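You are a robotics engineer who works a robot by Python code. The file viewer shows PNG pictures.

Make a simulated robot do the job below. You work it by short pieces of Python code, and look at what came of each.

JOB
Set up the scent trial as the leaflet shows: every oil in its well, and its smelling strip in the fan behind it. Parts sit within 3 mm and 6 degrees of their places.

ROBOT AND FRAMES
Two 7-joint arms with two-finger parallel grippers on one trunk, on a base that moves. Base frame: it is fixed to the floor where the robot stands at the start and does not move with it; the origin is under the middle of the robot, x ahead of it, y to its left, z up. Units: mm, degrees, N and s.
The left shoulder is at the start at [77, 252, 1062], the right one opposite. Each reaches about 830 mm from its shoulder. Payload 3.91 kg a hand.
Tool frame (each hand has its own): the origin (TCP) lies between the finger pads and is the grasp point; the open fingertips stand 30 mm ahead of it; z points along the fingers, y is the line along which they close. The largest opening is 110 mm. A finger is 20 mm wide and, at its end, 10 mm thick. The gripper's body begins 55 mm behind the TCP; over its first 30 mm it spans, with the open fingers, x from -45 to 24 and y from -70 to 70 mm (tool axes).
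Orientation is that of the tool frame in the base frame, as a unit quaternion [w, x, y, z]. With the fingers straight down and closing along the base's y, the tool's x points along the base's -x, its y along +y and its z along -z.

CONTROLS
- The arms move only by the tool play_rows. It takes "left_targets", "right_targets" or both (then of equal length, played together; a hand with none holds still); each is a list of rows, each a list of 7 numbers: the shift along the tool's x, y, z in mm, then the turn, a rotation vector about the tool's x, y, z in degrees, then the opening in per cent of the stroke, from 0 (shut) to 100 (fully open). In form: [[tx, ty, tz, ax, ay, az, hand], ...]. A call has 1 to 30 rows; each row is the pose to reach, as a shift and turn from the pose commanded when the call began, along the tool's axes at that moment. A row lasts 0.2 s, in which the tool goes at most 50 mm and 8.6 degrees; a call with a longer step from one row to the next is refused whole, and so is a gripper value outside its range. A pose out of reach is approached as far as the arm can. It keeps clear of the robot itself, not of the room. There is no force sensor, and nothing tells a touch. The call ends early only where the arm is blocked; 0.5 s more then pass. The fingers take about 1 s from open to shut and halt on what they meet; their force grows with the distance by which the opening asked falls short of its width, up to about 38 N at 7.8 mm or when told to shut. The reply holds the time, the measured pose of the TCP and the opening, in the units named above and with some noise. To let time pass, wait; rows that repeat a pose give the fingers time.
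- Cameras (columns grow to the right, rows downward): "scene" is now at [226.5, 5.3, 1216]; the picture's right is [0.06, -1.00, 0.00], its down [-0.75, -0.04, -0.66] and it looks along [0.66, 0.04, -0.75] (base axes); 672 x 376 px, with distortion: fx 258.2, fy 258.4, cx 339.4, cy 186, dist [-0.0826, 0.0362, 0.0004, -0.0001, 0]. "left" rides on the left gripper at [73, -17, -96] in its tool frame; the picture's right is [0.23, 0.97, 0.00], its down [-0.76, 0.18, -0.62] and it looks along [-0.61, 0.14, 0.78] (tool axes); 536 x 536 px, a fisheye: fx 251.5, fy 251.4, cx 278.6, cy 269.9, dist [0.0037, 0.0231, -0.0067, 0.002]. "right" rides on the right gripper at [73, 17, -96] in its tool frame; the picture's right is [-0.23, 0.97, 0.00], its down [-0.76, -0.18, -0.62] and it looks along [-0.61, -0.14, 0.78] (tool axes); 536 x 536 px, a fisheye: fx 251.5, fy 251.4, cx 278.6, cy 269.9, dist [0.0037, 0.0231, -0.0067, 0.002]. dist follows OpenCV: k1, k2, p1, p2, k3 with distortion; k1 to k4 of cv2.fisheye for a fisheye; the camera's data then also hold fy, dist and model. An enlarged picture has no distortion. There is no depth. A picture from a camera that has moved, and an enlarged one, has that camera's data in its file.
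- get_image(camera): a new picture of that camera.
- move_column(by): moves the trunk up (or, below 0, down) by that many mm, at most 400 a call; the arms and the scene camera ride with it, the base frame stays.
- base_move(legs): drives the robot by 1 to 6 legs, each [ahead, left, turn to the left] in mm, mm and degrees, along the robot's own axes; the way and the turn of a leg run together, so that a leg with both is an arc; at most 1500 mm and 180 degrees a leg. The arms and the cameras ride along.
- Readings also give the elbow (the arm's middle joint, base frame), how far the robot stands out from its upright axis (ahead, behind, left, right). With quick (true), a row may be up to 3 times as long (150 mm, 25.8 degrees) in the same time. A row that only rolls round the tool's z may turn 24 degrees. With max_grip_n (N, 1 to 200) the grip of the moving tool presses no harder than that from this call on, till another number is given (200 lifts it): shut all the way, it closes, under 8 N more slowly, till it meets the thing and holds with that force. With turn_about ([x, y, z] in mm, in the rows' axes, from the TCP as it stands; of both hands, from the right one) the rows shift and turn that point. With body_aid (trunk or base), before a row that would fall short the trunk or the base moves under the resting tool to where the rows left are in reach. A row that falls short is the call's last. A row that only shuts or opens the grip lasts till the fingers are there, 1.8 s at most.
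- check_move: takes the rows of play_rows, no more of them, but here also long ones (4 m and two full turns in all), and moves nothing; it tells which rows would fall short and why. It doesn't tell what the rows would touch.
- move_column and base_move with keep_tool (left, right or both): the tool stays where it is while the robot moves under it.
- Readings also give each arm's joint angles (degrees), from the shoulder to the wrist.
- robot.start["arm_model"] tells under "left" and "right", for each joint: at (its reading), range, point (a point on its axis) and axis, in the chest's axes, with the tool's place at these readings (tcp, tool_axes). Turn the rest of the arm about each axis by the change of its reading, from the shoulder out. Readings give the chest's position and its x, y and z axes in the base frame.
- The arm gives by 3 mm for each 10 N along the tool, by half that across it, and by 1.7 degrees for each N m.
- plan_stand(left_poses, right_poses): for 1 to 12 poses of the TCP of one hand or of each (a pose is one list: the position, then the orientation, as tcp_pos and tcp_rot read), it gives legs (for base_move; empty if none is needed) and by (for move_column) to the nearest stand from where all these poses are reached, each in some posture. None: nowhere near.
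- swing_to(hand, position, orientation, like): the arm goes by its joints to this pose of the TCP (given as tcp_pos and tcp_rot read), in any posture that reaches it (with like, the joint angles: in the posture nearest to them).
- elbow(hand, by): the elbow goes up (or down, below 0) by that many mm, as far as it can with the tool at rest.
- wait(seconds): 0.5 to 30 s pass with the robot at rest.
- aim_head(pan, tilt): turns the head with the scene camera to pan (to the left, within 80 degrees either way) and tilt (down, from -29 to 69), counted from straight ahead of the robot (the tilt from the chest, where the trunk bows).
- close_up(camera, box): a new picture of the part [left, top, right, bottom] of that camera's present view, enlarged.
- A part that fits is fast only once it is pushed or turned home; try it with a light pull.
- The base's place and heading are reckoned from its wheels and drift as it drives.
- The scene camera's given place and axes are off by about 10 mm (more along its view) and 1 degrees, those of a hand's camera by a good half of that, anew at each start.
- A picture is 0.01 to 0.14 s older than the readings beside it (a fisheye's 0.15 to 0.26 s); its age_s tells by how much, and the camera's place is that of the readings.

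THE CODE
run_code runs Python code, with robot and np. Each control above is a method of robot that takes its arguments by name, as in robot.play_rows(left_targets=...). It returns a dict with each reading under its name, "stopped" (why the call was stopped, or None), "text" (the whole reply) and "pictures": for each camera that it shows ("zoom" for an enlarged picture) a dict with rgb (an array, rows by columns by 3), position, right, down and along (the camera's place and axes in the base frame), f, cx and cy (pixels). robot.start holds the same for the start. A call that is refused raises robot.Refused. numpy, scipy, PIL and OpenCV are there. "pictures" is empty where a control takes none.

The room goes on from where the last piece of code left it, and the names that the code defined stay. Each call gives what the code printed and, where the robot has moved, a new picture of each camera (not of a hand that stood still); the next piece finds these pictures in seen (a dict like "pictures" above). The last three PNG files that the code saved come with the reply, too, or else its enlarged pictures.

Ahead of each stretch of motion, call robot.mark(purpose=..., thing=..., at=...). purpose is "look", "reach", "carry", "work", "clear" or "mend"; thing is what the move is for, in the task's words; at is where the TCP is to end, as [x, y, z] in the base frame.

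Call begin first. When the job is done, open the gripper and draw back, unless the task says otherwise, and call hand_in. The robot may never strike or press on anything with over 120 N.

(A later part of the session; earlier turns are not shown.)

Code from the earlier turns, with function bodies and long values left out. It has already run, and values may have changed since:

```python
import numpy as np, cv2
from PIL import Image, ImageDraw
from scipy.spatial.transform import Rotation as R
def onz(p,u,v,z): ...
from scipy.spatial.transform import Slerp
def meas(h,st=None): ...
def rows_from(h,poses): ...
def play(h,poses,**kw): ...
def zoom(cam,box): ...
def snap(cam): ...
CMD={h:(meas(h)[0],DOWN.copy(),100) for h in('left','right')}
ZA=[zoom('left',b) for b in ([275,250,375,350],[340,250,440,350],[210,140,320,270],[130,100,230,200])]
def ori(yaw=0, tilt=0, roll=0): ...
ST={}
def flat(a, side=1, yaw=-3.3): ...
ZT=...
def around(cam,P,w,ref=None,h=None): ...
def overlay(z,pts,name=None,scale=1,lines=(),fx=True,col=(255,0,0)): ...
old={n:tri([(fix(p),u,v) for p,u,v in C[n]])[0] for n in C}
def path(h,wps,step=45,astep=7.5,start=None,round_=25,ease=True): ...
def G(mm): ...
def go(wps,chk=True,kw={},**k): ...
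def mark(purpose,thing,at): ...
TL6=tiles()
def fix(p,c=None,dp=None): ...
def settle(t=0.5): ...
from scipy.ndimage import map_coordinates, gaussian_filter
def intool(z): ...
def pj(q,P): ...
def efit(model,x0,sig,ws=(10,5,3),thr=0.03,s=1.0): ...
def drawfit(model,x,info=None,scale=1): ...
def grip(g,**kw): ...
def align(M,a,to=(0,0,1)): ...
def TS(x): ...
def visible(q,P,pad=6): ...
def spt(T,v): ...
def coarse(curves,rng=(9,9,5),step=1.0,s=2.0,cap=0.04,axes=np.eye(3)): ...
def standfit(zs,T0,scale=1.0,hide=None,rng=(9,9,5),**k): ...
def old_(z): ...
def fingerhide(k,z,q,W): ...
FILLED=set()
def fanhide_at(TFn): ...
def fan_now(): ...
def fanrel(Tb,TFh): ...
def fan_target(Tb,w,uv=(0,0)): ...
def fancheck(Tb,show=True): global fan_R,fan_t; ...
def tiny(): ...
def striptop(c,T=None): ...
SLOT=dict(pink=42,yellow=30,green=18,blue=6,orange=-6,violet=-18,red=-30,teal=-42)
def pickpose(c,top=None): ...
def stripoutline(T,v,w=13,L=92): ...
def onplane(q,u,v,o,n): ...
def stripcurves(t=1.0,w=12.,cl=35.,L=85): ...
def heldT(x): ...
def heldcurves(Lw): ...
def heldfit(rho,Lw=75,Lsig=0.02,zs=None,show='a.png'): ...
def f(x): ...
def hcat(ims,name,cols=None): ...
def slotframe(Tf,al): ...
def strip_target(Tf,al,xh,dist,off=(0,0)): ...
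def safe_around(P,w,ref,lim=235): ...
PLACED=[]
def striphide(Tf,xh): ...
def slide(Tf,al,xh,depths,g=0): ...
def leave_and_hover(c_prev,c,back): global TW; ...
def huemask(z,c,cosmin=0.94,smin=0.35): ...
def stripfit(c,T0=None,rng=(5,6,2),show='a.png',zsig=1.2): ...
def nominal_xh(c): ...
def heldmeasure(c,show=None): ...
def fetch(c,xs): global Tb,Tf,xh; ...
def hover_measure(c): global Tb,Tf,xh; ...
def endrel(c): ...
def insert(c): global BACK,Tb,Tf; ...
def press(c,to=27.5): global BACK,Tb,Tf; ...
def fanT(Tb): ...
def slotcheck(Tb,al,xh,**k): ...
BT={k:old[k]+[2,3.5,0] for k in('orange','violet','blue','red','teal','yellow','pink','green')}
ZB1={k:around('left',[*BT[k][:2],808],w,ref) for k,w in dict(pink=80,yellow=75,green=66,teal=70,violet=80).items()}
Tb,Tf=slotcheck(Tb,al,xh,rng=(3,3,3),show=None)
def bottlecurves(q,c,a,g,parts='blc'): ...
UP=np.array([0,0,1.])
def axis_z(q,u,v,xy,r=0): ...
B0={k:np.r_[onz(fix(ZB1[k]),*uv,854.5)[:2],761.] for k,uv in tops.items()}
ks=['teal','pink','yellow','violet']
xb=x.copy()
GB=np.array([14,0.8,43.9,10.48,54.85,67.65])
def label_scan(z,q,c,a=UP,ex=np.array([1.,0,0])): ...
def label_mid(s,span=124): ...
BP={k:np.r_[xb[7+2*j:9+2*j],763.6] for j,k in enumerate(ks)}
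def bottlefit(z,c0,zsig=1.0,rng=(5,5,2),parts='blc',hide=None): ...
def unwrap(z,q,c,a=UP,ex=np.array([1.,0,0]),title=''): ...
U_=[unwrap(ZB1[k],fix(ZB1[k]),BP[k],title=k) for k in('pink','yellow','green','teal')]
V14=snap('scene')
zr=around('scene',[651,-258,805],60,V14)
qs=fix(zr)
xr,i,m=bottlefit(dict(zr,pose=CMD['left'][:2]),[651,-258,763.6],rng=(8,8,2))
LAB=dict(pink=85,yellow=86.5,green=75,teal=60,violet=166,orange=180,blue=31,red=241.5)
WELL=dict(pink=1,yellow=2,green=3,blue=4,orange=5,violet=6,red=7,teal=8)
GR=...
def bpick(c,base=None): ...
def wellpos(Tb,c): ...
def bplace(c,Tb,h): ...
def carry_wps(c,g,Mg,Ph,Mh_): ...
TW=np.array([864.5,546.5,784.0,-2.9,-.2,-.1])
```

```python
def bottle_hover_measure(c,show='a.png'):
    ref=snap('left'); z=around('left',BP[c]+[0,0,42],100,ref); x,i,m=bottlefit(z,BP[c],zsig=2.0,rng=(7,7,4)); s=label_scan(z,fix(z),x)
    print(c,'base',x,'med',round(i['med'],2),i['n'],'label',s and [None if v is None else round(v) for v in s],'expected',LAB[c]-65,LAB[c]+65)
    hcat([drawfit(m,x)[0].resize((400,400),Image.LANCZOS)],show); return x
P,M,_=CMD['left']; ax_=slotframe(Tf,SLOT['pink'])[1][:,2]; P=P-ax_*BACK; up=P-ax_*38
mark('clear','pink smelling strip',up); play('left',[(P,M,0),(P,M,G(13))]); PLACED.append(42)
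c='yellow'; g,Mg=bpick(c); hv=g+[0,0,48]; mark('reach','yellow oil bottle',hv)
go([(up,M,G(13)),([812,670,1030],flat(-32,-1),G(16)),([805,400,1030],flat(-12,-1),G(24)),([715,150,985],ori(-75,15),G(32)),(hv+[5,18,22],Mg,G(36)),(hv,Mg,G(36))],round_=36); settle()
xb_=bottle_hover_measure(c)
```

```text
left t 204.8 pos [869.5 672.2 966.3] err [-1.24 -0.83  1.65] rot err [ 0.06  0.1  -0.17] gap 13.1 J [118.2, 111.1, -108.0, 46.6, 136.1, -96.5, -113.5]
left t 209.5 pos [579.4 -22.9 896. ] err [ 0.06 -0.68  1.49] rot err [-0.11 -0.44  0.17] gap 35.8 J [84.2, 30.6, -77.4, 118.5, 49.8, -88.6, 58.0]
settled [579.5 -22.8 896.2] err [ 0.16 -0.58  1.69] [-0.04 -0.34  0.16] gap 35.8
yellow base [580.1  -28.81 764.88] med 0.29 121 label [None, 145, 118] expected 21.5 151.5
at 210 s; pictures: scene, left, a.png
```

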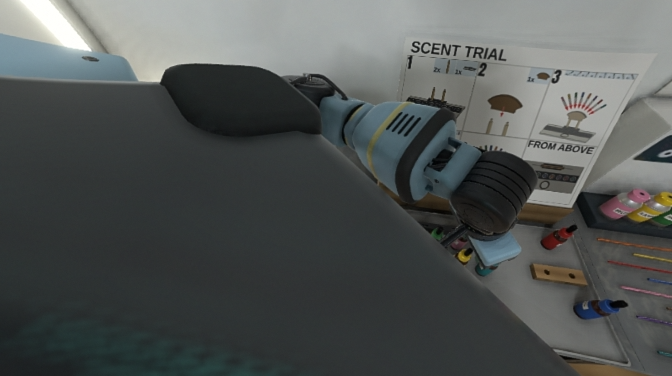

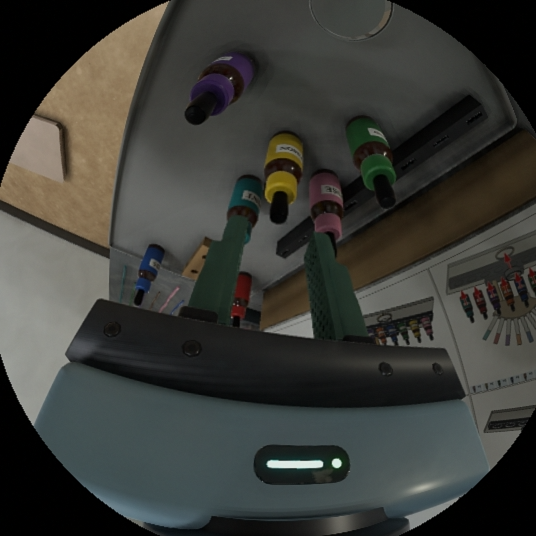

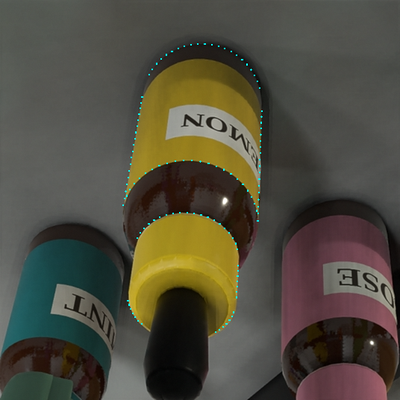

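```python
def bhide_factory(Tb,cb,ab):
    cyl=[(cb,ab)] if cb is not None else []
    cyl+=[(spt(Tb,[-63,(4.5-k)*44,-14]),UP) for k in FILLED]; fh=fanhide_at(fanT(Tb))
    def h(k,z,q,W):
        hh=fingerhide(k,z,q,W)
        if k[0]=='b' or k.startswith('mb'): hh|=fh(k,z,q,W)
        o=q['position']
        for t in np.linspace(0.25,0.995,70):
            X=o+(W-o)*t
            for c0,a in cyl:
                d=X-c0; s=d@a; r=np.linalg.norm(d-s[:,None]*a,axis=1); hh|=(s>-1)&(s<92)&(r<np.where(s<52,15.5,np.where(s<69,12,7.5)))
        return hh
    return h
def heldbottle(c,x0=None,zs=None):
    P,M,_=CMD['left']; th=np.radians(GR[c][0]); a0=np.array([-np.sin(th),0,-np.cos(th)]); c0=np.array([0,0,23.])-61.3*a0
    z=zs or around('left',P+M@(c0+a0*32),88); q=intool(z)
    ax=lambda x:R.from_euler('xy',x[3:5],degrees=True).as_matrix()@a0
    def build(x):
        sel={}
        for k,Pk in bottlecurves(q,x[:3],ax(x),GB).items():
            v=visible(q,Pk)&~fingerhide(k,z,fix(z),P+Pk@M.T)
            if v.sum()>=4: sel[k]=v
        def m(x): cs=bottlecurves(q,x[:3],ax(x),GB); return [(z,q,cs[k][v],0) for k,v in sel.items()]
        return m
    if x0 is None: x0=np.r_[c0,0,0]; x0[:3]+=coarse(build(x0)(x0),(5,1.5,5),0.5,s=1.5,cap=0.08)
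    m=build(x0); x,i=efit(m,x0,[2,1,2,.8,.7],ws=(6,4,2.5,2)); return x,ax(x),i,m,z
def wellcheck(c,Tb,x0=None,rng=(8,8,5),show='a.png',refit=True):
    global xB,aB,LABOFF
    P,M,_=CMD['left']; ims=[]
    if refit:
        xB,aB,i,mb,zb=heldbottle(c,x0); print('held',xB,'med',round(i['med'],2),i['n']); ims=drawfit(mb,xB)
    cb,ab=P+M@xB[:3],M@aB; ref=snap('left'); v=(4.5-WELL[c])*44
    zs=[safe_around(spt(Tb,[-70,np.clip(v+d,-160,160),0]),125,ref) for d in(-70,0,70)]
    Tb,i,m=standfit(zs,Tb,hide=bhide_factory(Tb,cb,ab),rng=rng); o,Ms=TS(Tb); e=Ms.T@(cb-wellpos(Tb,c))
    print('holder',Tb,round(i['med'],2),i['n'],'\nfoot - well',e,'lean',np.degrees((Ms.T@ab)[:2]))
    if refit:
        s=label_scan(zb,fix(zb),cb,ab,Ms[:,0]); print('label',s and [None if t is None else round(t%360) for t in s],'(wanted 115..245)')
    if show: hcat([im.resize((400,400),Image.LANCZOS) for im in ims+drawfit(m,Tb)],show)
    else: tiny()
    return Tb,e
def bfetch(c,base):
    global Tb,E
    g,Mg=bpick(c,base); mark('reach',c+' oil bottle',g)
    if go([(g,Mg,G(32))],step=25) is None: return
    grip(0); Ph,Mh_=bplace(c,TW,11); mark('carry',c+' oil bottle',Ph)
    if go(carry_wps(c,g,Mg,Ph,Mh_),round_=40) is None: return
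    settle(); Tb,E=wellcheck(c,TW)
LAB['yellow']=83; bfetch(c,xb_)
```

```text
left t 211.2 pos [576.  -21.4 847. ] err [-1.41  0.01 -0.79] rot err [ 0.05 -0.41  0.17] gap 31.7 J [80.2, 30.5, -81.3, 115.2, 44.2, -83.4, 57.7]
left t 211.7 pos [576.2 -21.4 847.5] err [-1.21  0.01 -0.29] rot err [ 0.06 -0.55  0.29] gap 19.7 J [80.3, 30.5, -81.3, 115.3, 44.2, -83.5, 57.8]
left t 216.4 pos [796.3 657.6 879.1] err [-3.67  1.27  1.58] rot err [ 0.01 -0.14 -0.07] gap 19.7 J [81.2, 129.1, -104.9, 112.0, 70.1, -35.3, 67.3]
settled [796.5 657.4 879.1] err [-3.47  1.07  1.58] [-0.01 -0.03 -0.07] gap 19.7
held [19.92 -0.76 80.06  0.59  0.11] med 0.15 87
holder [867.06 547.72 783.2   -2.77  -0.05   0.2 ] 0.19 419 
foot - well [-1.2  -1.48 11.93] lean [-0.12  0.74]
label [None, 242, 216] (wanted 115..245)
at 217 s; pictures: scene, left, a.png
```

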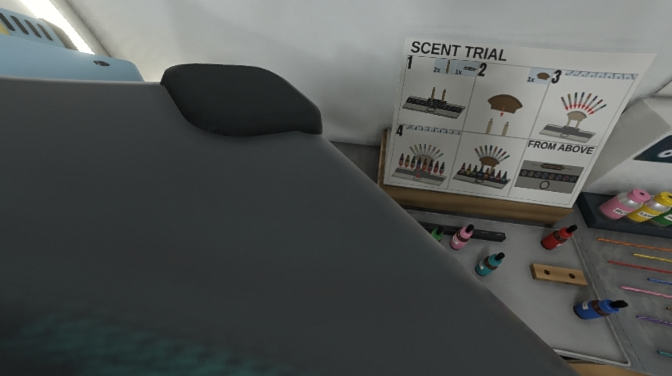

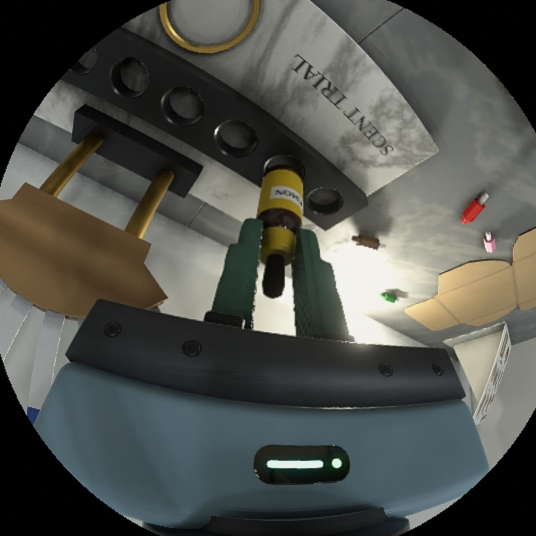

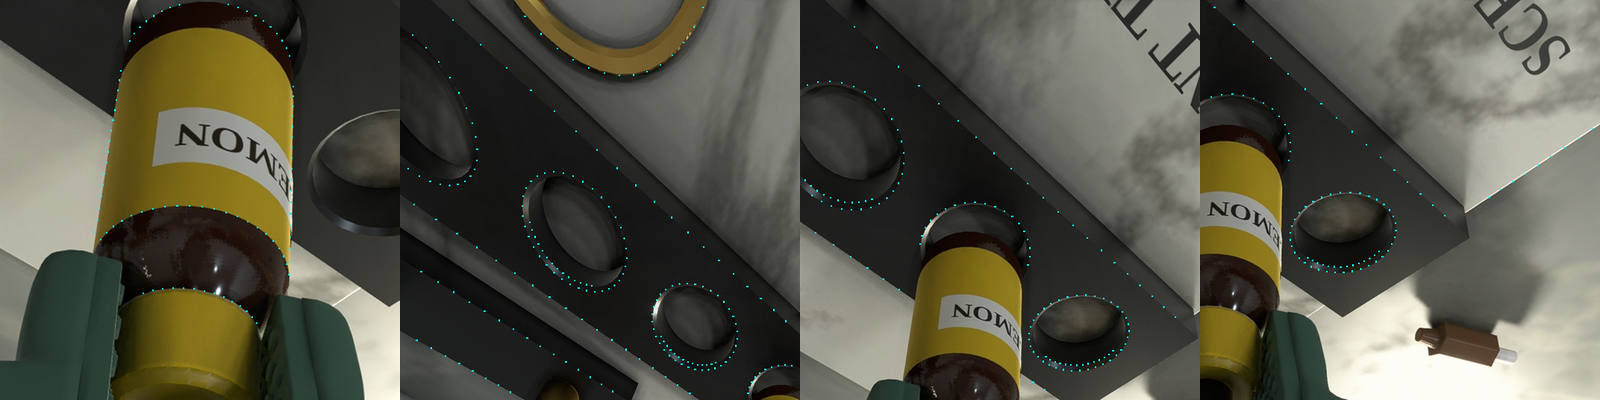

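```python
def btarget(c,Tb,h,dyaw=0,off=(0,0)):
    P,M,_=CMD['left']; o,Ms=TS(Tb); M2=align(M,aB,Ms[:,2]); M2=R.from_euler('z',dyaw,degrees=True).as_matrix()@M2
    return wellpos(Tb,c)+Ms@[off[0],off[1],h]-M2@xB[:3],M2
def binsert(c,dyaw=0):
    global Tb,E,BACK
    off=E[:2]*0.15; mark('carry',c+' oil bottle',btarget(c,Tb,-14)[0])
    play('left',[(*btarget(c,Tb,h,dyaw,off),0) for h in(6,1.5,-4)]); settle(); Tb,E=wellcheck(c,Tb,rng=(3,3,4),show=None,refit=False)
    if E[2]>-2.3: print('NOT ENTERED'); Tb,E=wellcheck(c,Tb,x0=xB,rng=(1,1,1)); return False
    return bseat(c)
def bseat(c):
    global Tb,E,BACK
    P,M,_=CMD['left']; d=-16.5-E[2]
    play('left',[(P+[0,0,d*f],M,0) for f in(.35,.75,1)]); settle(); Tb,E=wellcheck(c,Tb,x0=xB,rng=(3,3,4),show='s.png'); BACK=16.5+E[2]-0.3
    Image.open('s.png').crop((800,0,1200,400)).save('b.png'); import os; os.remove('s.png')
    if os.path.exists('t.png'): os.remove('t.png')
    return -16<E[2]<-12.3
print(binsert(c,1.5))
```

```text
left t 217.9 pos [797.  658.1 862.9] err [-4.28  1.79  1.34] rot err [0.14 0.36 0.17] gap 19.7 J [83.5, 126.4, -107.6, 110.8, 65.9, -37.0, 72.3]
settled [797.  658.  862.9] err [-4.28  1.69  1.34] [0.25 0.39 0.18] gap 19.7
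holder [866.28 548.   784.36  -3.02  -0.34  -0.09] 0.23 373 
foot - well [ 0.11 -0.71 -4.31] lean [ 0.31 -0.27]
left t 219.2 pos [796.4 655.8 854.3] err [-4.88 -0.51  4.94] rot err [ 0.47  0.09 -0.03] gap 19.7 J [84.0, 125.3, -109.2, 110.1, 63.9, -36.2, 74.1]
settled [796.5 655.8 854.3] err [-4.78 -0.51  4.94] [ 0.47  0.09 -0.03] gap 19.7
held [20.22 -0.72 79.81  0.54  0.34] med 0.25 71
holder [866.31 548.06 780.15  -2.99  -0.19  -0.19] 0.21 309 
foot - well [ -0.2   -0.86 -12.11] lean [ 0.39 -0.31]
label [None, 243, 217] (wanted 115..245)
False
at 220 s; pictures: scene, left, b.png
```

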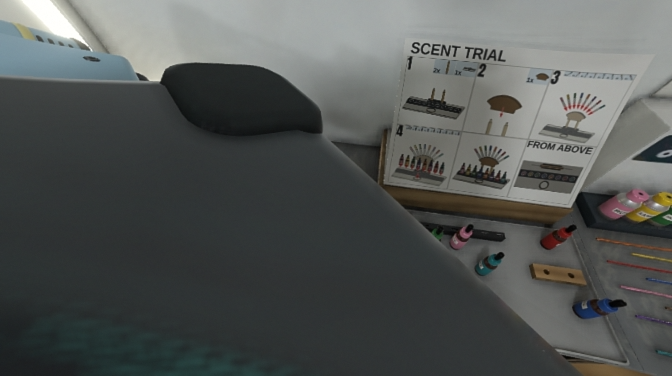

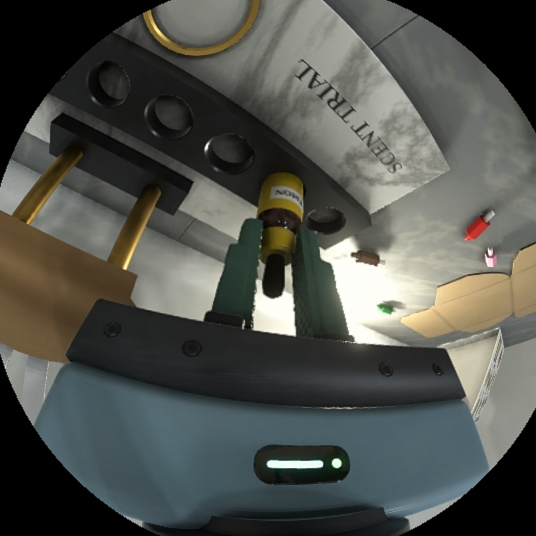

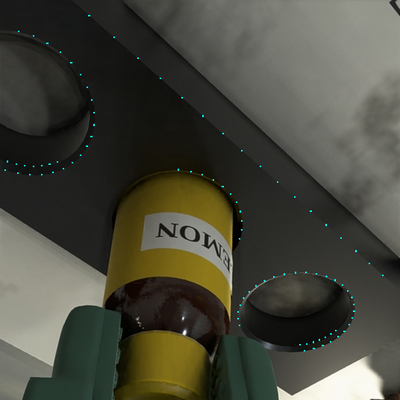

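```python
def bseat(c):
    global Tb,E,BACK
    P,M,_=CMD['left']; d=-15-E[2]
    play('left',[(P+[0,0,d*f],M,0) for f in(.35,.75,1)]); settle(); Tb,E=wellcheck(c,Tb,x0=xB,rng=(3,3,4),show='s.png'); BACK=max(0,15+E[2]-0.3)
    Image.open('s.png').crop((850,50,1150,350)).save('b.png'); import os; os.remove('s.png')
    if os.path.exists('t.png'): os.remove('t.png')
    return -15.5<E[2]<-11.0
def bleave(cp,to,Mto,gap,thing,via=None):
    P,M,_=CMD['left']; P=P+[0,0,BACK]; up=P+[0,0,52]
    mark('clear',cp+' oil bottle',up); play('left',[(P,M,0),(P,M,G(27))] if BACK>1.5 else [(P,M,G(27))]); FILLED.add(WELL[cp])
    mark('reach',thing,to); sl=Slerp([0,1],R.from_matrix([M,Mto])); w=[(up,M,G(27))]; zt=max(to[2]+25,925)
    if P[1]>480: w+=[([783,385,zt],sl(.35).as_matrix(),G(30))]
    w+=[([715,190,zt],sl(.7).as_matrix(),G(gap-2))]
    if to[1]<-150: w+=[([630,-40,zt],sl(.9).as_matrix(),G(gap))]
    d=np.r_[715-to[0],190-to[1],0]; d=d/np.linalg.norm(d)
    r=go(w+[(to+d*20+[0,0,18],Mto,G(gap)),(to,Mto,G(gap))],round_=30)
    if r is not None: settle()
    return r
def bnext(cp,c):
    g,Mg=bpick(c)
    if bleave(cp,g+[0,0,48],Mg,36,c+' oil bottle') is not None: return bottle_hover_measure(c)
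BACK=4.0; TW=np.array([866,547.5,783.8,-2.9,-.2,0]); cp,c=c,'pink'; xb_=bnext(cp,c)
```

```text
left t 220.4 pos [798.8 656.1 855.5] err [-2.48 -0.21  2.14] rot err [-0.05  0.09  0.23] gap 26.5 J [83.9, 125.4, -109.0, 110.1, 64.6, -35.9, 73.6]
left t 224.6 pos [628.4 -34.9 895.2] err [-1.81 -1.37  0.69] rot err [-0.04 -0.34  0.16] gap 35.7 J [89.8, 34.0, -81.1, 111.7, 55.0, -80.8, 52.4]
settled [628.6 -34.6 895.3] err [-1.61 -1.07  0.79] [-0.12 -0.42  0.26] gap 35.7
pink base [633.03 -38.14 766.51] med 0.29 121 label [None, 146, 119] expected 20 150
at 225 s; pictures: scene, left, a.png
```

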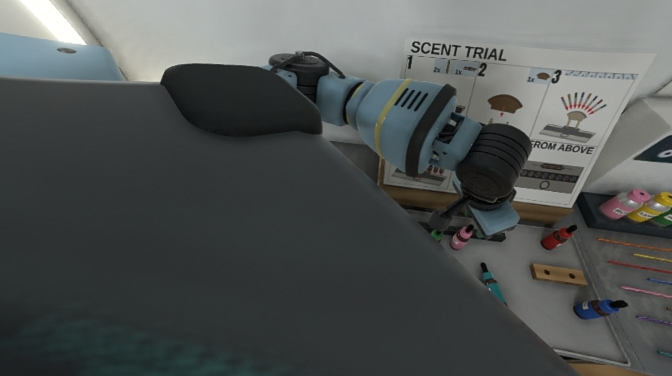

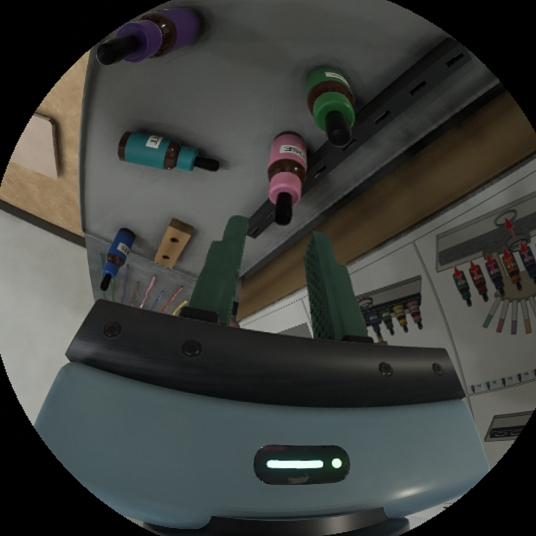

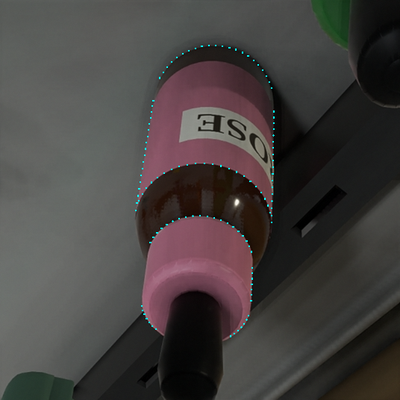

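```python
ref=snap('left'); zt1=zoom('left',[105,95,235,205]); V15=snap('scene'); zt2=zoom('scene',[440,240,550,320])
hcat([overlay(zt1,[BP['teal']]),overlay(zt2,[BP['teal']])],'a.png')
print(onz(fix(ref),217,165,771),onz(fix(ref),120,146,777))
print(ST['robot x, y, heading'],ST['left_elbow'],ST['chest position'])
g,Mg=bpick('pink'); to=g+[0,0,48]; d=np.r_[715-to[0],190-to[1],0]; d/=np.linalg.norm(d)
pts=np.array([[x,y,z] for x in(-10,10) for y in(-33,33) for z in(30,-50)]+[[x,y,-55] for x in(-45,24) for y in(-57,57)]+[[x,y,z] for x in(50,100) for y in(-45,10) for z in(-120,-65)])
Pth=path('left',[(to+d*20+[0,0,18],Mg,0),(to,Mg,0)],start=(np.array([715,190,925.]),ori(-45,20),0),step=10)
print('least distance to the teal bulb',min(np.linalg.norm(p+pts@M.T-(BP['teal']+[0,0,90]),axis=1).min() for p,M,_ in Pth))
```

```text
[588.81 -88.8  771.  ] [ 495.53 -107.86  777.  ]
[217.0, 244.7, -45.9] [741.2, 303.3, 1067.4] [241.5, 220.3, 1183.7]
least distance to the teal bulb 40.97954205462177
at 225 s; pictures: a.png
```

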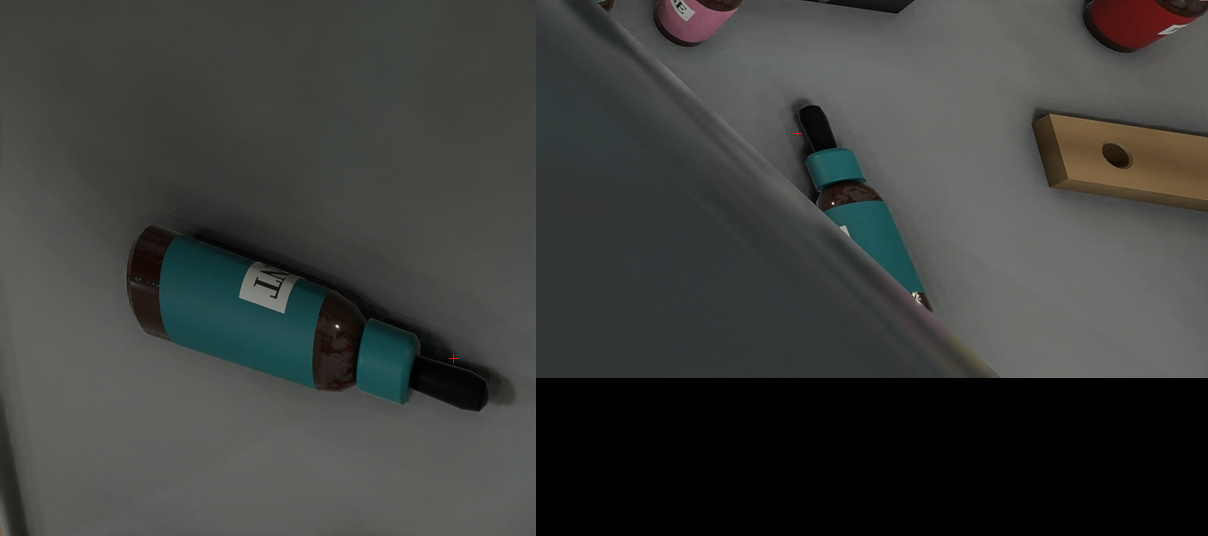

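```python
LAB['pink']=83; bfetch(c,xb_)
```

```text
left t 226.5 pos [628.6 -32.2 849.2] err [-1.74 -1.45 -0.23] rot err [-0.12 -0.42  0.26] gap 32.4 J [86.0, 34.2, -84.3, 109.1, 50.2, -75.7, 52.3]
left t 227.1 pos [628.7 -32.2 849.4] err [-1.64 -1.45 -0.03] rot err [-0.12 -0.42  0.26] gap 19.6 J [86.0, 34.2, -84.2, 109.2, 50.2, -75.7, 52.3]
left t 231.9 pos [801.9 697.9 879. ] err [-1.79 -3.38  1.48] rot err [ 0.31 -0.09  0.23] gap 19.6 J [92.6, 131.6, -109.1, 105.0, 75.3, -39.9, 53.1]
settled [801.4 697.4 880.3] err [-2.29 -3.88  2.78] [ 0.24 -0.2   0.07] gap 19.6
held [20.05 -0.98 81.92  0.81  0.1 ] med 0.15 85
holder [864.21 551.95 782.95  -2.91   0.08  -0.03] 0.13 197 
foot - well [ 3.57 -4.65 10.73] lean [-0.34  0.69]
label [None, 243, 216] (wanted 115..245)
at 232 s; pictures: scene, left, a.png
```

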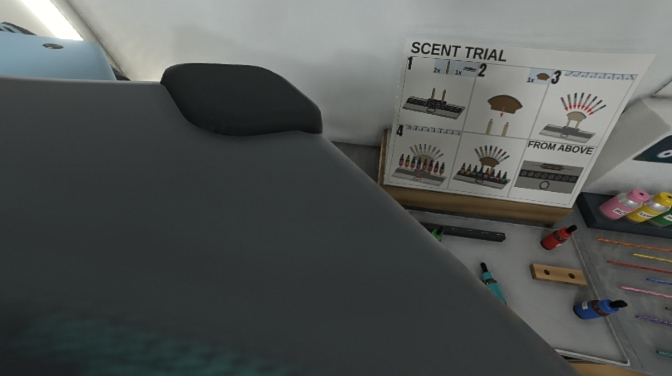

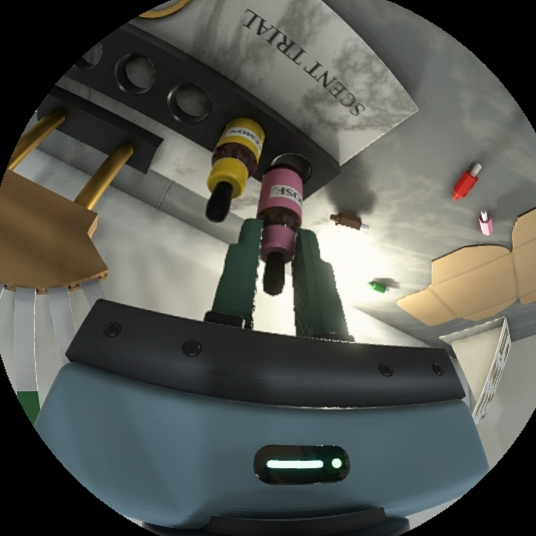

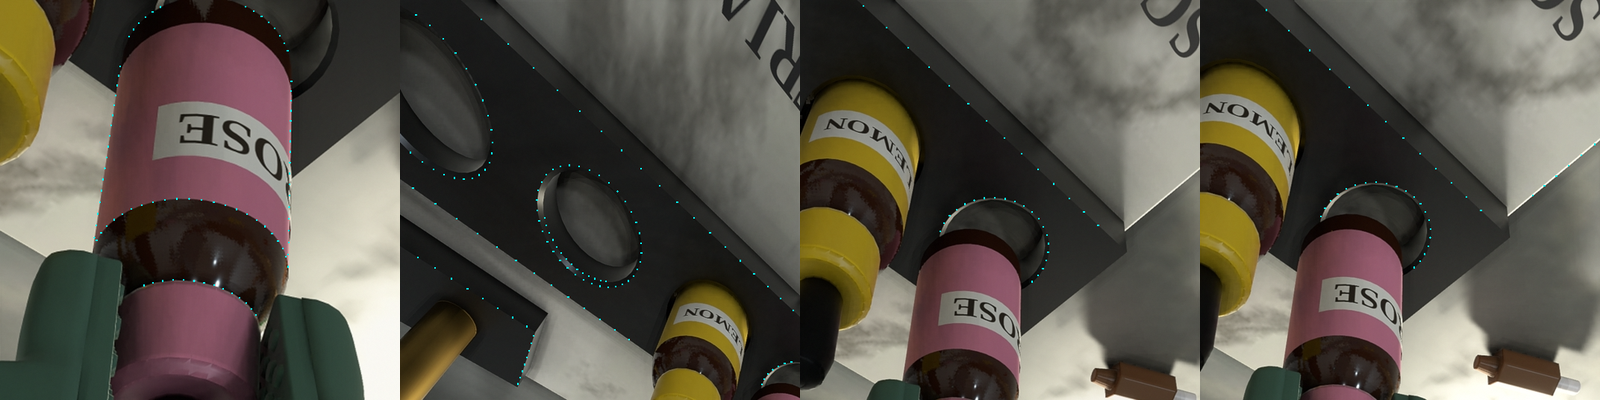

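```python
def bdo(c,dyaw=0):
    global Tb,E
    if np.linalg.norm(E[:2])>3.2:
        mark('carry',c+' oil bottle',btarget(c,Tb,-14)[0])
        play('left',[(*btarget(c,Tb,h,dyaw,E[:2]*0.1),0) for h in(7,4)]); settle(); Tb,E=wellcheck(c,Tb,rng=(4,4,3),show=None,refit=False); dyaw=0
    return binsert(c,dyaw)
def binsert(c,dyaw=0):
    global Tb,E,BACK
    off=E[:2]*0.15+[-0.1,-0.4]; mark('carry',c+' oil bottle',btarget(c,Tb,-14)[0])
    play('left',[(*btarget(c,Tb,h,dyaw,off),0) for h in((6,1.5,-4) if E[2]>7 else(2.5,0,-4))]); settle(); Tb,E=wellcheck(c,Tb,rng=(3,3,4),show=None,refit=False)
    if E[2]>-2.3: print('NOT ENTERED'); Tb,E=wellcheck(c,Tb,x0=xB,rng=(1,1,1)); return False
    return bseat(c)
if bdo(c,0.5):
    TW[:3]=[865,549.5,783.6]; cp,c=c,'green'; xb_=bnext(cp,c)
```

```text
left t 233.2 pos [799.2 700.4 870.8] err [-1.97 -4.11  0.01] rot err [ 0.03 -0.42  0.02] gap 19.6 J [92.8, 131.1, -110.6, 104.5, 73.8, -39.0, 54.5]
settled [799.2 700.5 871. ] err [-1.97 -4.01  0.21] [ 0.03 -0.42  0.02] gap 19.6
holder [864.04 551.68 783.58  -2.94   0.38   0.08] 0.19 179 
foot - well [ 0.43 -0.21  2.8 ] lean [-0.3  0.1]
left t 234.9 pos [797.8 702.1 865.1] err [-3.27 -2.06  1.07] rot err [-0.27 -0.41  0.02] gap 19.6 J [93.0, 130.5, -111.8, 104.1, 73.4, -38.3, 55.0]
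settled [797.7 702.1 865.1] err [-3.37 -2.06  1.07] [-0.27 -0.41  0.02] gap 19.6
holder [865.25 551.48 783.04  -2.9    0.44   0.25] 0.11 133 
foot - well [-1.13 -0.25 -4.  ] lean [-0.07  0.17]
left t 236.2 pos [798.7 702.5 856.8] err [-2.37 -1.66  3.77] rot err [-0.17 -0.39  0.15] gap 19.6 J [93.5, 129.4, -113.3, 103.1, 72.7, -37.3, 55.7]
settled [798.8 702.6 856.8] err [-2.27 -1.56  3.77] [-0.18 -0.27  0.04] gap 19.6
held [20.3  -0.98 81.66  0.8   0.26] med 0.17 72
holder [864.71 550.92 780.48  -2.94   0.36   0.22] 0.16 157 
foot - well [ -0.98   0.1  -12.12] lean [0.16 0.21]
label [None, 244, 217] (wanted 115..245)
left t 237.3 pos [799.2 702.8 856.9] err [-1.87 -1.36  1.29] rot err [-0.22 -0.17  0.16] gap 26.4 J [93.4, 129.4, -113.1, 103.1, 73.0, -37.4, 55.5]
left t 241.6 pos [619.   26.3 893.6] err [-2.33 -1.54 -0.29] rot err [ 0.11 -0.08  0.13] gap 35.5 J [93.4, 44.5, -88.0, 123.6, 57.3, -74.7, 49.1]
settled [619.5  24.8 892.8] err [-1.83 -3.04 -1.09] [-0.05 -0.09  0.13] gap 35.5
green base [623.15  21.49 766.24] med 0.27 121 label [None, 136, 111] expected 10 140
at 242 s; pictures: scene, left, b.png, a.png
```

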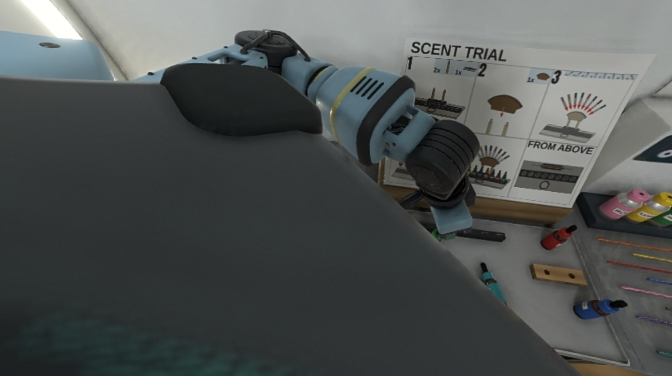

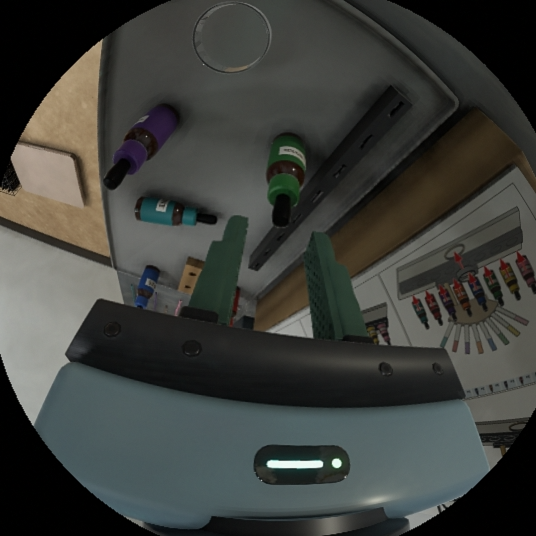

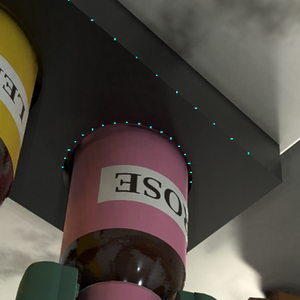

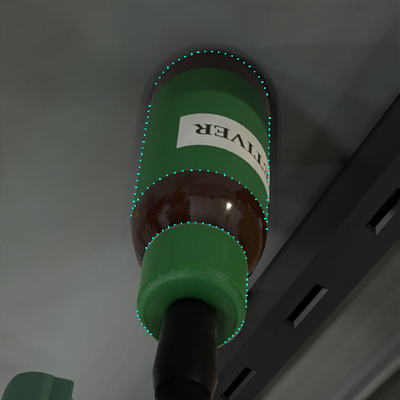

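```python
ref=snap('left'); ZD2=zoom('left',[182,0,282,85]); zt3=zoom('left',[125,165,225,255])
LAB['green']=72.5; bfetch(c,xb_)
hcat([overlay(ZD2,[]),overlay(zt3,[])],'c.png')
```

```text
left t 243.1 pos [620.2  29.8 848.9] err [-1.31  0.62 -0.25] rot err [-0.05 -0.09  0.13] gap 32.4 J [88.3, 44.3, -90.2, 120.6, 51.3, -70.7, 48.6]
left t 243.6 pos [620.2  29.7 848.9] err [-1.31  0.52 -0.25] rot err [-0.05 -0.09  0.13] gap 19.6 J [88.3, 44.3, -90.2, 120.6, 51.2, -70.7, 48.6]
left t 248.0 pos [796.6 614.4 877. ] err [-1.79 -0.68 -0.3 ] rot err [ 0.39 -0.03 -0.11] gap 19.6 J [97.6, 129.0, -108.1, 117.6, 61.7, -51.5, 73.7]
settled [796.3 614.2 877.4] err [-2.09 -0.88  0.1 ] [ 0.27  0.08 -0.26] gap 19.6
held [20.15 -1.24 80.61  1.08 -0.28] med 0.17 87
holder [865.05 549.54 784.25  -2.69   0.01  -0.13] 0.14 331 
foot - well [ 1.48 -0.54 10.57] lean [-0.75  0.62]
label [None, 243, 219] (wanted 115..245)
at 249 s; pictures: scene, left, a.png, c.png
```

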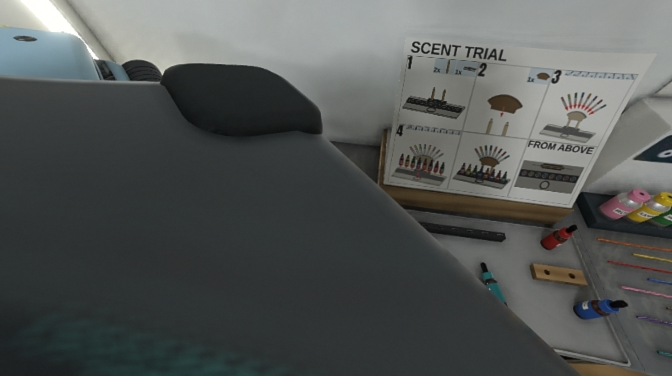

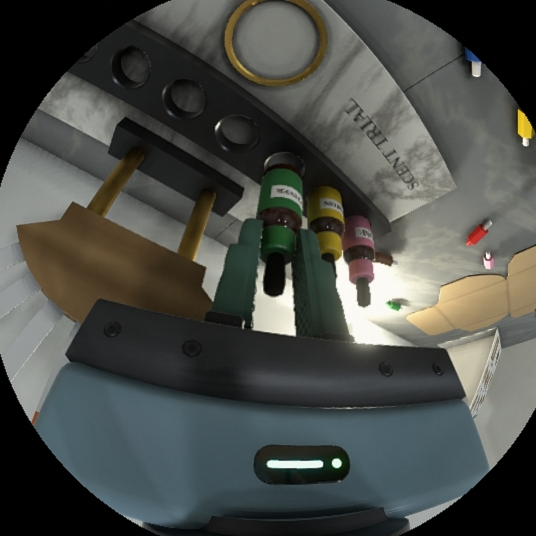

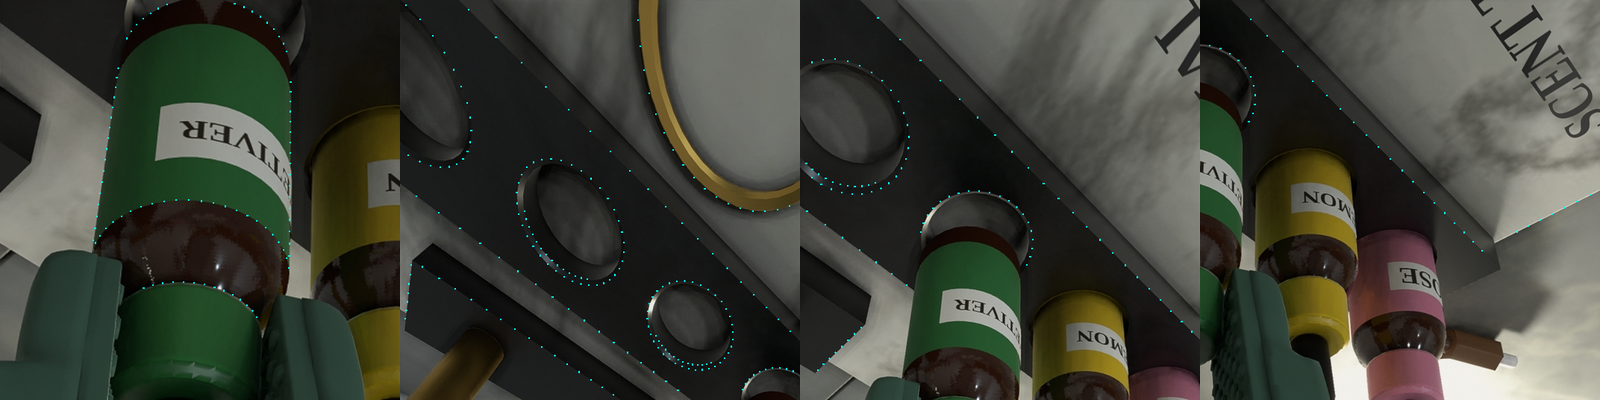

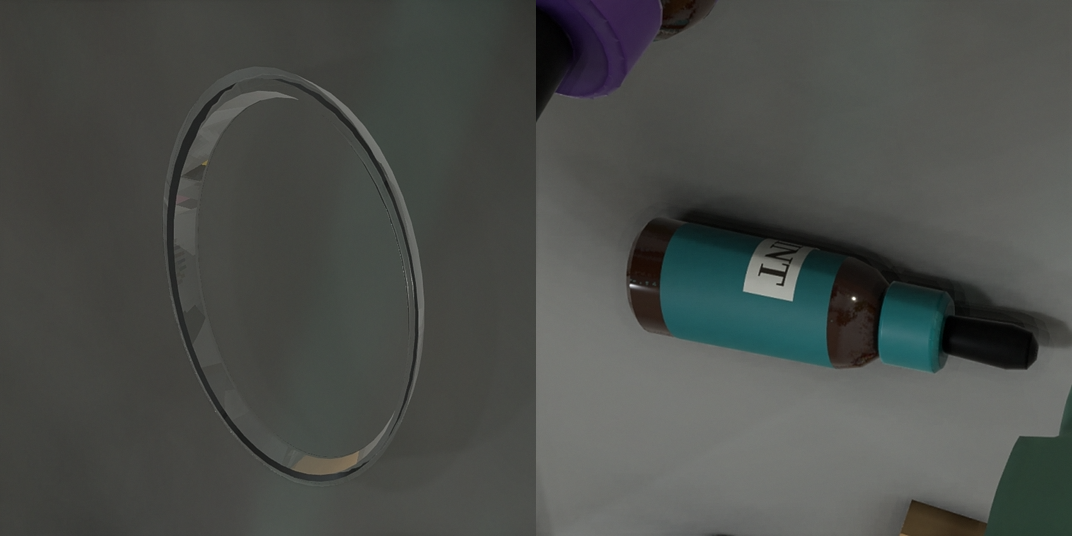

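```python
if bdo(c,0.5):
    TW[:3]=[865,549.5,783.8]; cp,c=c,'blue'; BP['blue'][2]=764.5; xb_=bnext(cp,c)
```

```text
left t 249.5 pos [796.1 613.4 863.4] err [-2.   -0.77  0.6 ] rot err [ 0.33 -0.03 -0.12] gap 19.6 J [97.8, 127.2, -110.4, 116.6, 59.9, -50.9, 76.1]
settled [796.  613.5 863.3] err [-2.1  -0.67  0.5 ] [-0.   -0.11 -0.17] gap 19.6
holder [865.09 549.85 784.01  -2.69   0.17   0.04] 0.15 280 
foot - well [ 0.1  -0.81 -4.14] lean [-0.17  0.17]
left t 250.9 pos [795.  613.7 855.7] err [-3.1  -0.47  3.77] rot err [ 0.49 -0.23 -0.11] gap 19.6 J [99.2, 126.5, -112.6, 116.0, 58.1, -50.6, 77.0]
settled [795.1 613.6 855.7] err [-3.   -0.57  3.77] [ 0.49 -0.23 -0.11] gap 19.6
held [20.22 -1.16 80.19  0.97 -0.43] med 0.15 71
holder [865.08 549.55 781.58  -2.75   0.21  -0.22] 0.18 251 
foot - well [ -0.15  -0.56 -11.94] lean [-0.27 -0.26]
label [None, 244, 219] (wanted 115..245)
left t 252.0 pos [797.1 612.6 855. ] err [-1.   -1.57  0.3 ] rot err [-0.11 -0.25 -0.09] gap 26.6 J [99.1, 126.7, -112.5, 115.9, 58.7, -50.2, 76.7]
left t 257.9 pos [ 512.8 -265.8  896. ] err [-2.05  0.54  0.87] rot err [ 0.12 -0.18 -0.03] gap 35.6 J [99.3, -9.0, -87.5, 50.5, 81.2, -63.7, -11.6]
settled [ 513.  -265.6  895.7] err [-1.85  0.74  0.57] [ 0.03 -0.21  0.14] gap 35.6
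blue base [ 512.2  -273.18  765.14] med 0.27 121 label [None, 96, 73] expected -34 96
at 258 s; pictures: scene, left, b.png, a.png
```

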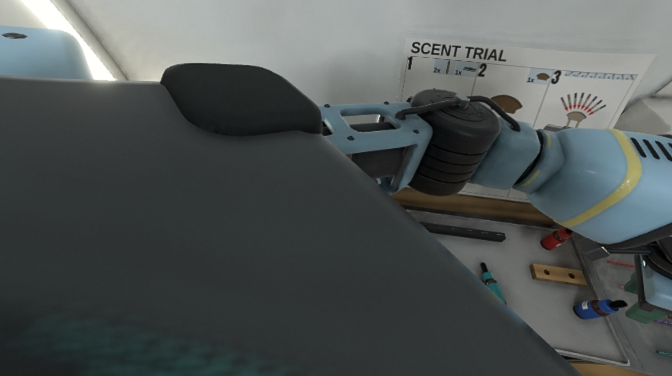

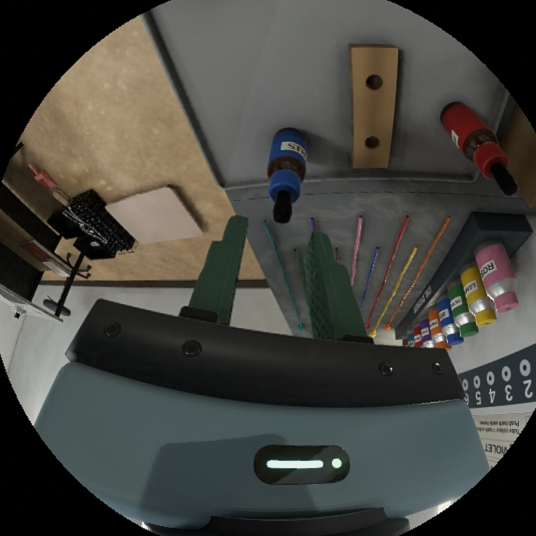

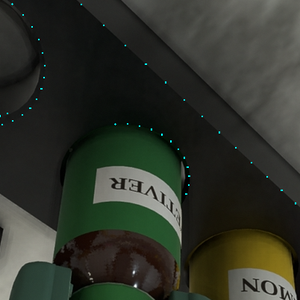

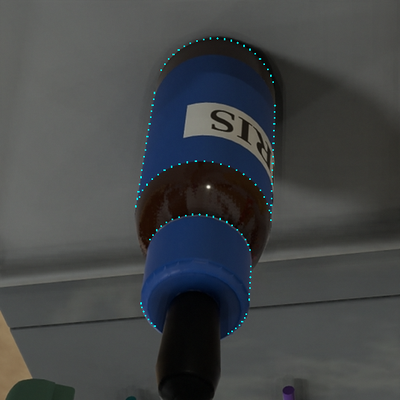

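```python
LAB['blue']=32; bfetch(c,xb_)
```

```text
left t 259.6 pos [ 516.4 -265.4  848.3] err [0.42 0.03 0.54] rot err [ 0.13 -0.15  0.12] gap 32.5 J [94.7, -10.7, -88.1, 45.1, 79.3, -60.1, -15.3]
left t 260.1 pos [ 516.2 -265.4  848.4] err [0.22 0.03 0.64] rot err [ 0.03 -0.21  0.14] gap 19.8 J [94.6, -10.7, -88.1, 45.2, 79.3, -60.1, -15.3]
left t 266.4 pos [797.3 570.5 878.9] err [1.63 0.03 1.69] rot err [ 0.01 -0.04  0.05] gap 19.7 J [103.0, 126.5, -109.1, 123.6, 54.8, -59.9, 85.0]
settled [797.3 570.7 879. ] err [1.63 0.23 1.79] [ 0.06 -0.14 -0.07] gap 19.7
held [22.95 -0.59 79.5   0.41 -0.28] med 0.31 82
holder [861.57 549.16 782.07  -2.77   0.16   0.18] 0.18 340 
foot - well [ 3.64  0.13 12.58] lean [-0.61  0.35]
label [None, 244, 221] (wanted 115..245)
at 267 s; pictures: scene, left, a.png
```

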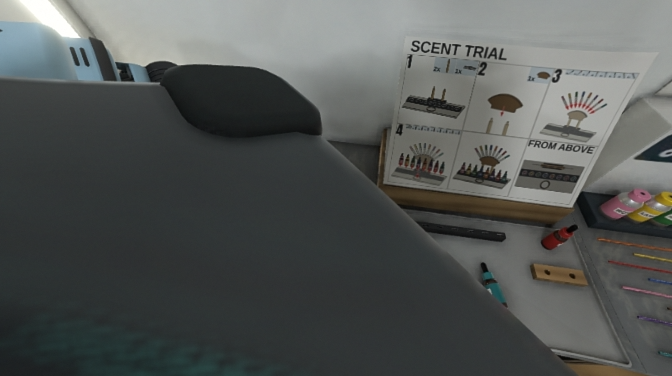

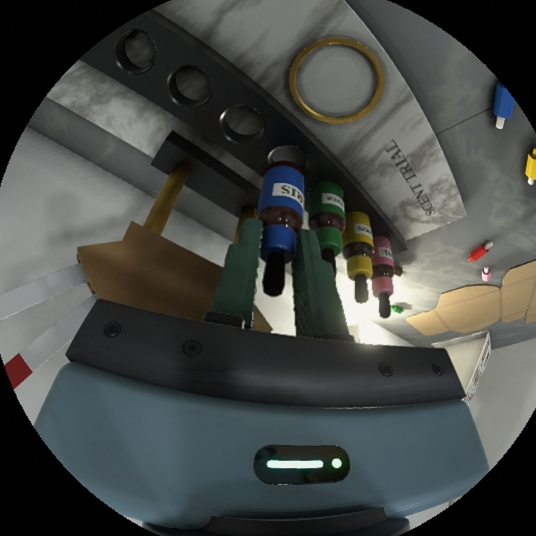

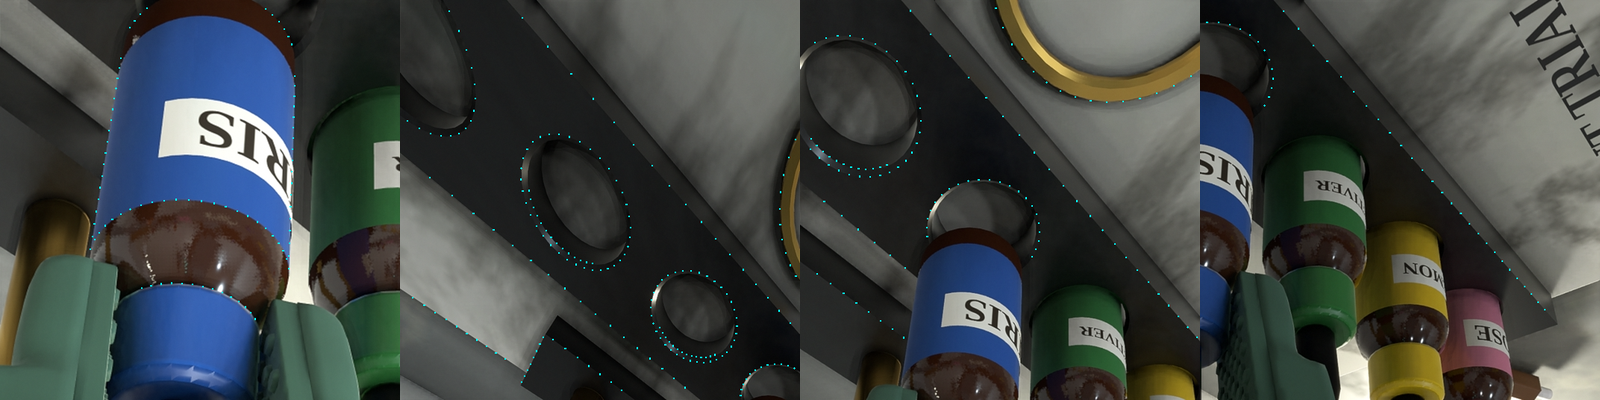

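```python
if bdo(c,0.3):
    TW[:3]=[864,549.5,783.3]; cp,c=c,'orange'; BP['orange'][2]=765; xb_=bnext(cp,c)
```

```text
left t 267.6 pos [794.2 568.6 870.6] err [ 0.95 -1.35  1.91] rot err [ 0.13 -0.16  0.21] gap 19.7 J [102.9, 125.3, -110.9, 123.4, 53.4, -59.9, 87.0]
settled [794.  568.5 870.8] err [ 0.75 -1.45  2.11] [ 0.25 -0.15  0.26] gap 19.7
holder [862.49 550.26 783.14  -2.92   0.22   0.18] 0.21 314 
foot - well [-0.55 -1.31  2.88] lean [-0.06 -0.  ]
left t 269.0 pos [792.5 570.2 863.6] err [-1.21 -0.47  1.78] rot err [-0.04 -0.26 -0.05] gap 19.7 J [102.9, 125.1, -112.3, 122.9, 52.3, -58.6, 87.7]
settled [792.4 570.3 863.6] err [-1.31 -0.37  1.78] [ 0.05 -0.24  0.08] gap 19.7
holder [863.3  549.55 783.01  -2.88   0.43   0.33] 0.15 288 
foot - well [-1.    0.11 -4.17] lean [-0.21  0.14]
left t 270.4 pos [792.6 570.  854.8] err [-1.11 -0.67  3.81] rot err [-0.   -0.48  0.05] gap 19.7 J [103.1, 124.1, -114.0, 122.1, 51.0, -57.4, 88.9]
settled [792.7 570.  854.8] err [-1.01 -0.67  3.81] [-0.   -0.48  0.05] gap 19.7
held [22.51 -0.58 78.72  0.3  -1.28] med 0.21 72
holder [863.3  549.44 780.35  -2.93   0.49   0.21] 0.16 256 
foot - well [ -0.86   0.22 -11.47] lean [-1.05 -0.61]
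label [None, 244, 221] (wanted 115..245)
left t 271.6 pos [791.4 570.  855. ] err [-2.31 -0.67  0.78] rot err [-0.2  -0.18  0.05] gap 26.9 J [102.8, 124.3, -113.7, 122.3, 51.6, -57.6, 88.6]
left t 275.5 pos [494.6 115.6 897.7] err [-0.26 -2.44  1.18] rot err [ 0.18 -0.31  0.05] gap 35.9 J [98.4, 24.3, -99.9, 139.0, 63.6, -103.8, 155.9]
settled [494.7 115.5 897.8] err [-0.16 -2.54  1.28] [ 0.18 -0.2   0.05] gap 35.9
orange base [496.43 121.26 764.27] med 0.29 121 label [None, -119, -173] expected 115 245
at 276 s; pictures: scene, left, b.png, a.png
```

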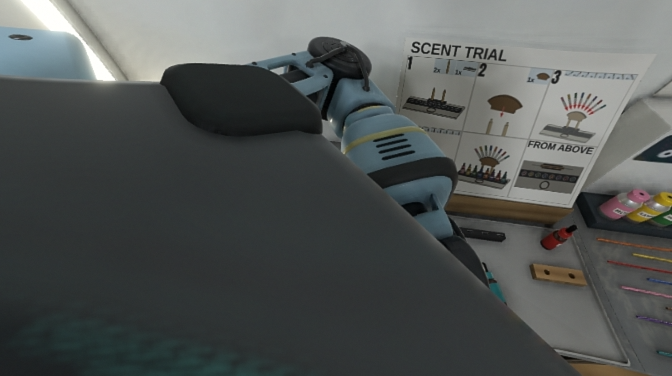

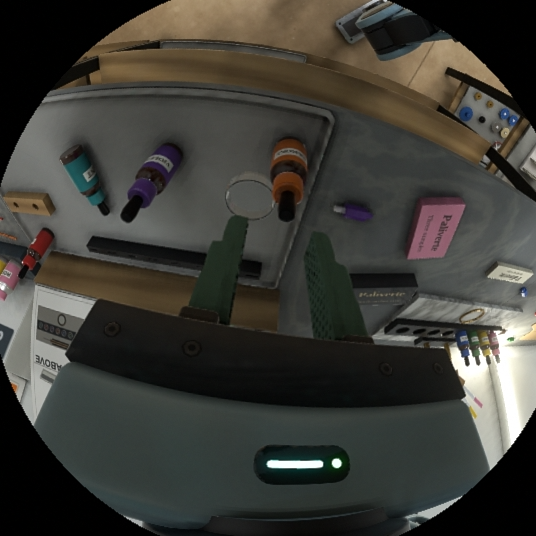

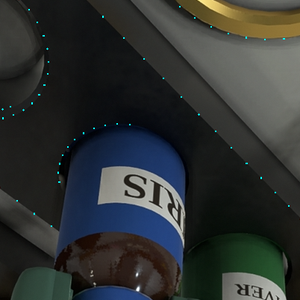

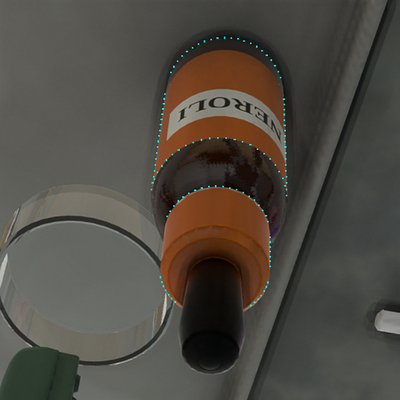

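```python
ref=snap('left'); ZD3=zoom('left',[213,160,287,234]); zt4=zoom('left',[45,130,135,225]); zv=zoom('left',[105,135,200,230])
LAB['orange']=177.5; bfetch(c,xb_)
hcat([overlay(ZD3,[]),overlay(zt4,[])],'c.png')
```

```text
left t 277.5 pos [488.7 119.5 848.4] err [-1.8  -2.27  0.61] rot err [ 0.17 -0.08  0.16] gap 31.7 J [92.9, 24.2, -105.7, 135.8, 54.3, -100.9, 155.2]
left t 278.1 pos [488.8 119.7 848.1] err [-1.7  -2.07  0.31] rot err [ 0.17 -0.08  0.16] gap 19.5 J [92.9, 24.3, -105.8, 135.8, 54.3, -100.9, 155.2]
left t 282.4 pos [792.9 531.7 878. ] err [-1.14  0.42  0.41] rot err [ 0.01 -0.19 -0.03] gap 19.5 J [108.7, 126.8, -109.9, 122.1, 68.6, -57.3, 41.8]
settled [792.8 531.8 878. ] err [-1.24  0.52  0.41] [ 0.01 -0.19 -0.03] gap 19.7
held [14.16 -1.01 81.51  0.75 -0.17] med 0.17 90
holder [862.86 548.02 783.79  -2.71   0.19   0.21] 0.19 322 
foot - well [ 2.38  0.7  11.27] lean [-0.34  0.94]
label [115, 242, 187] (wanted 115..245)
at 283 s; pictures: scene, left, a.png, c.png
```

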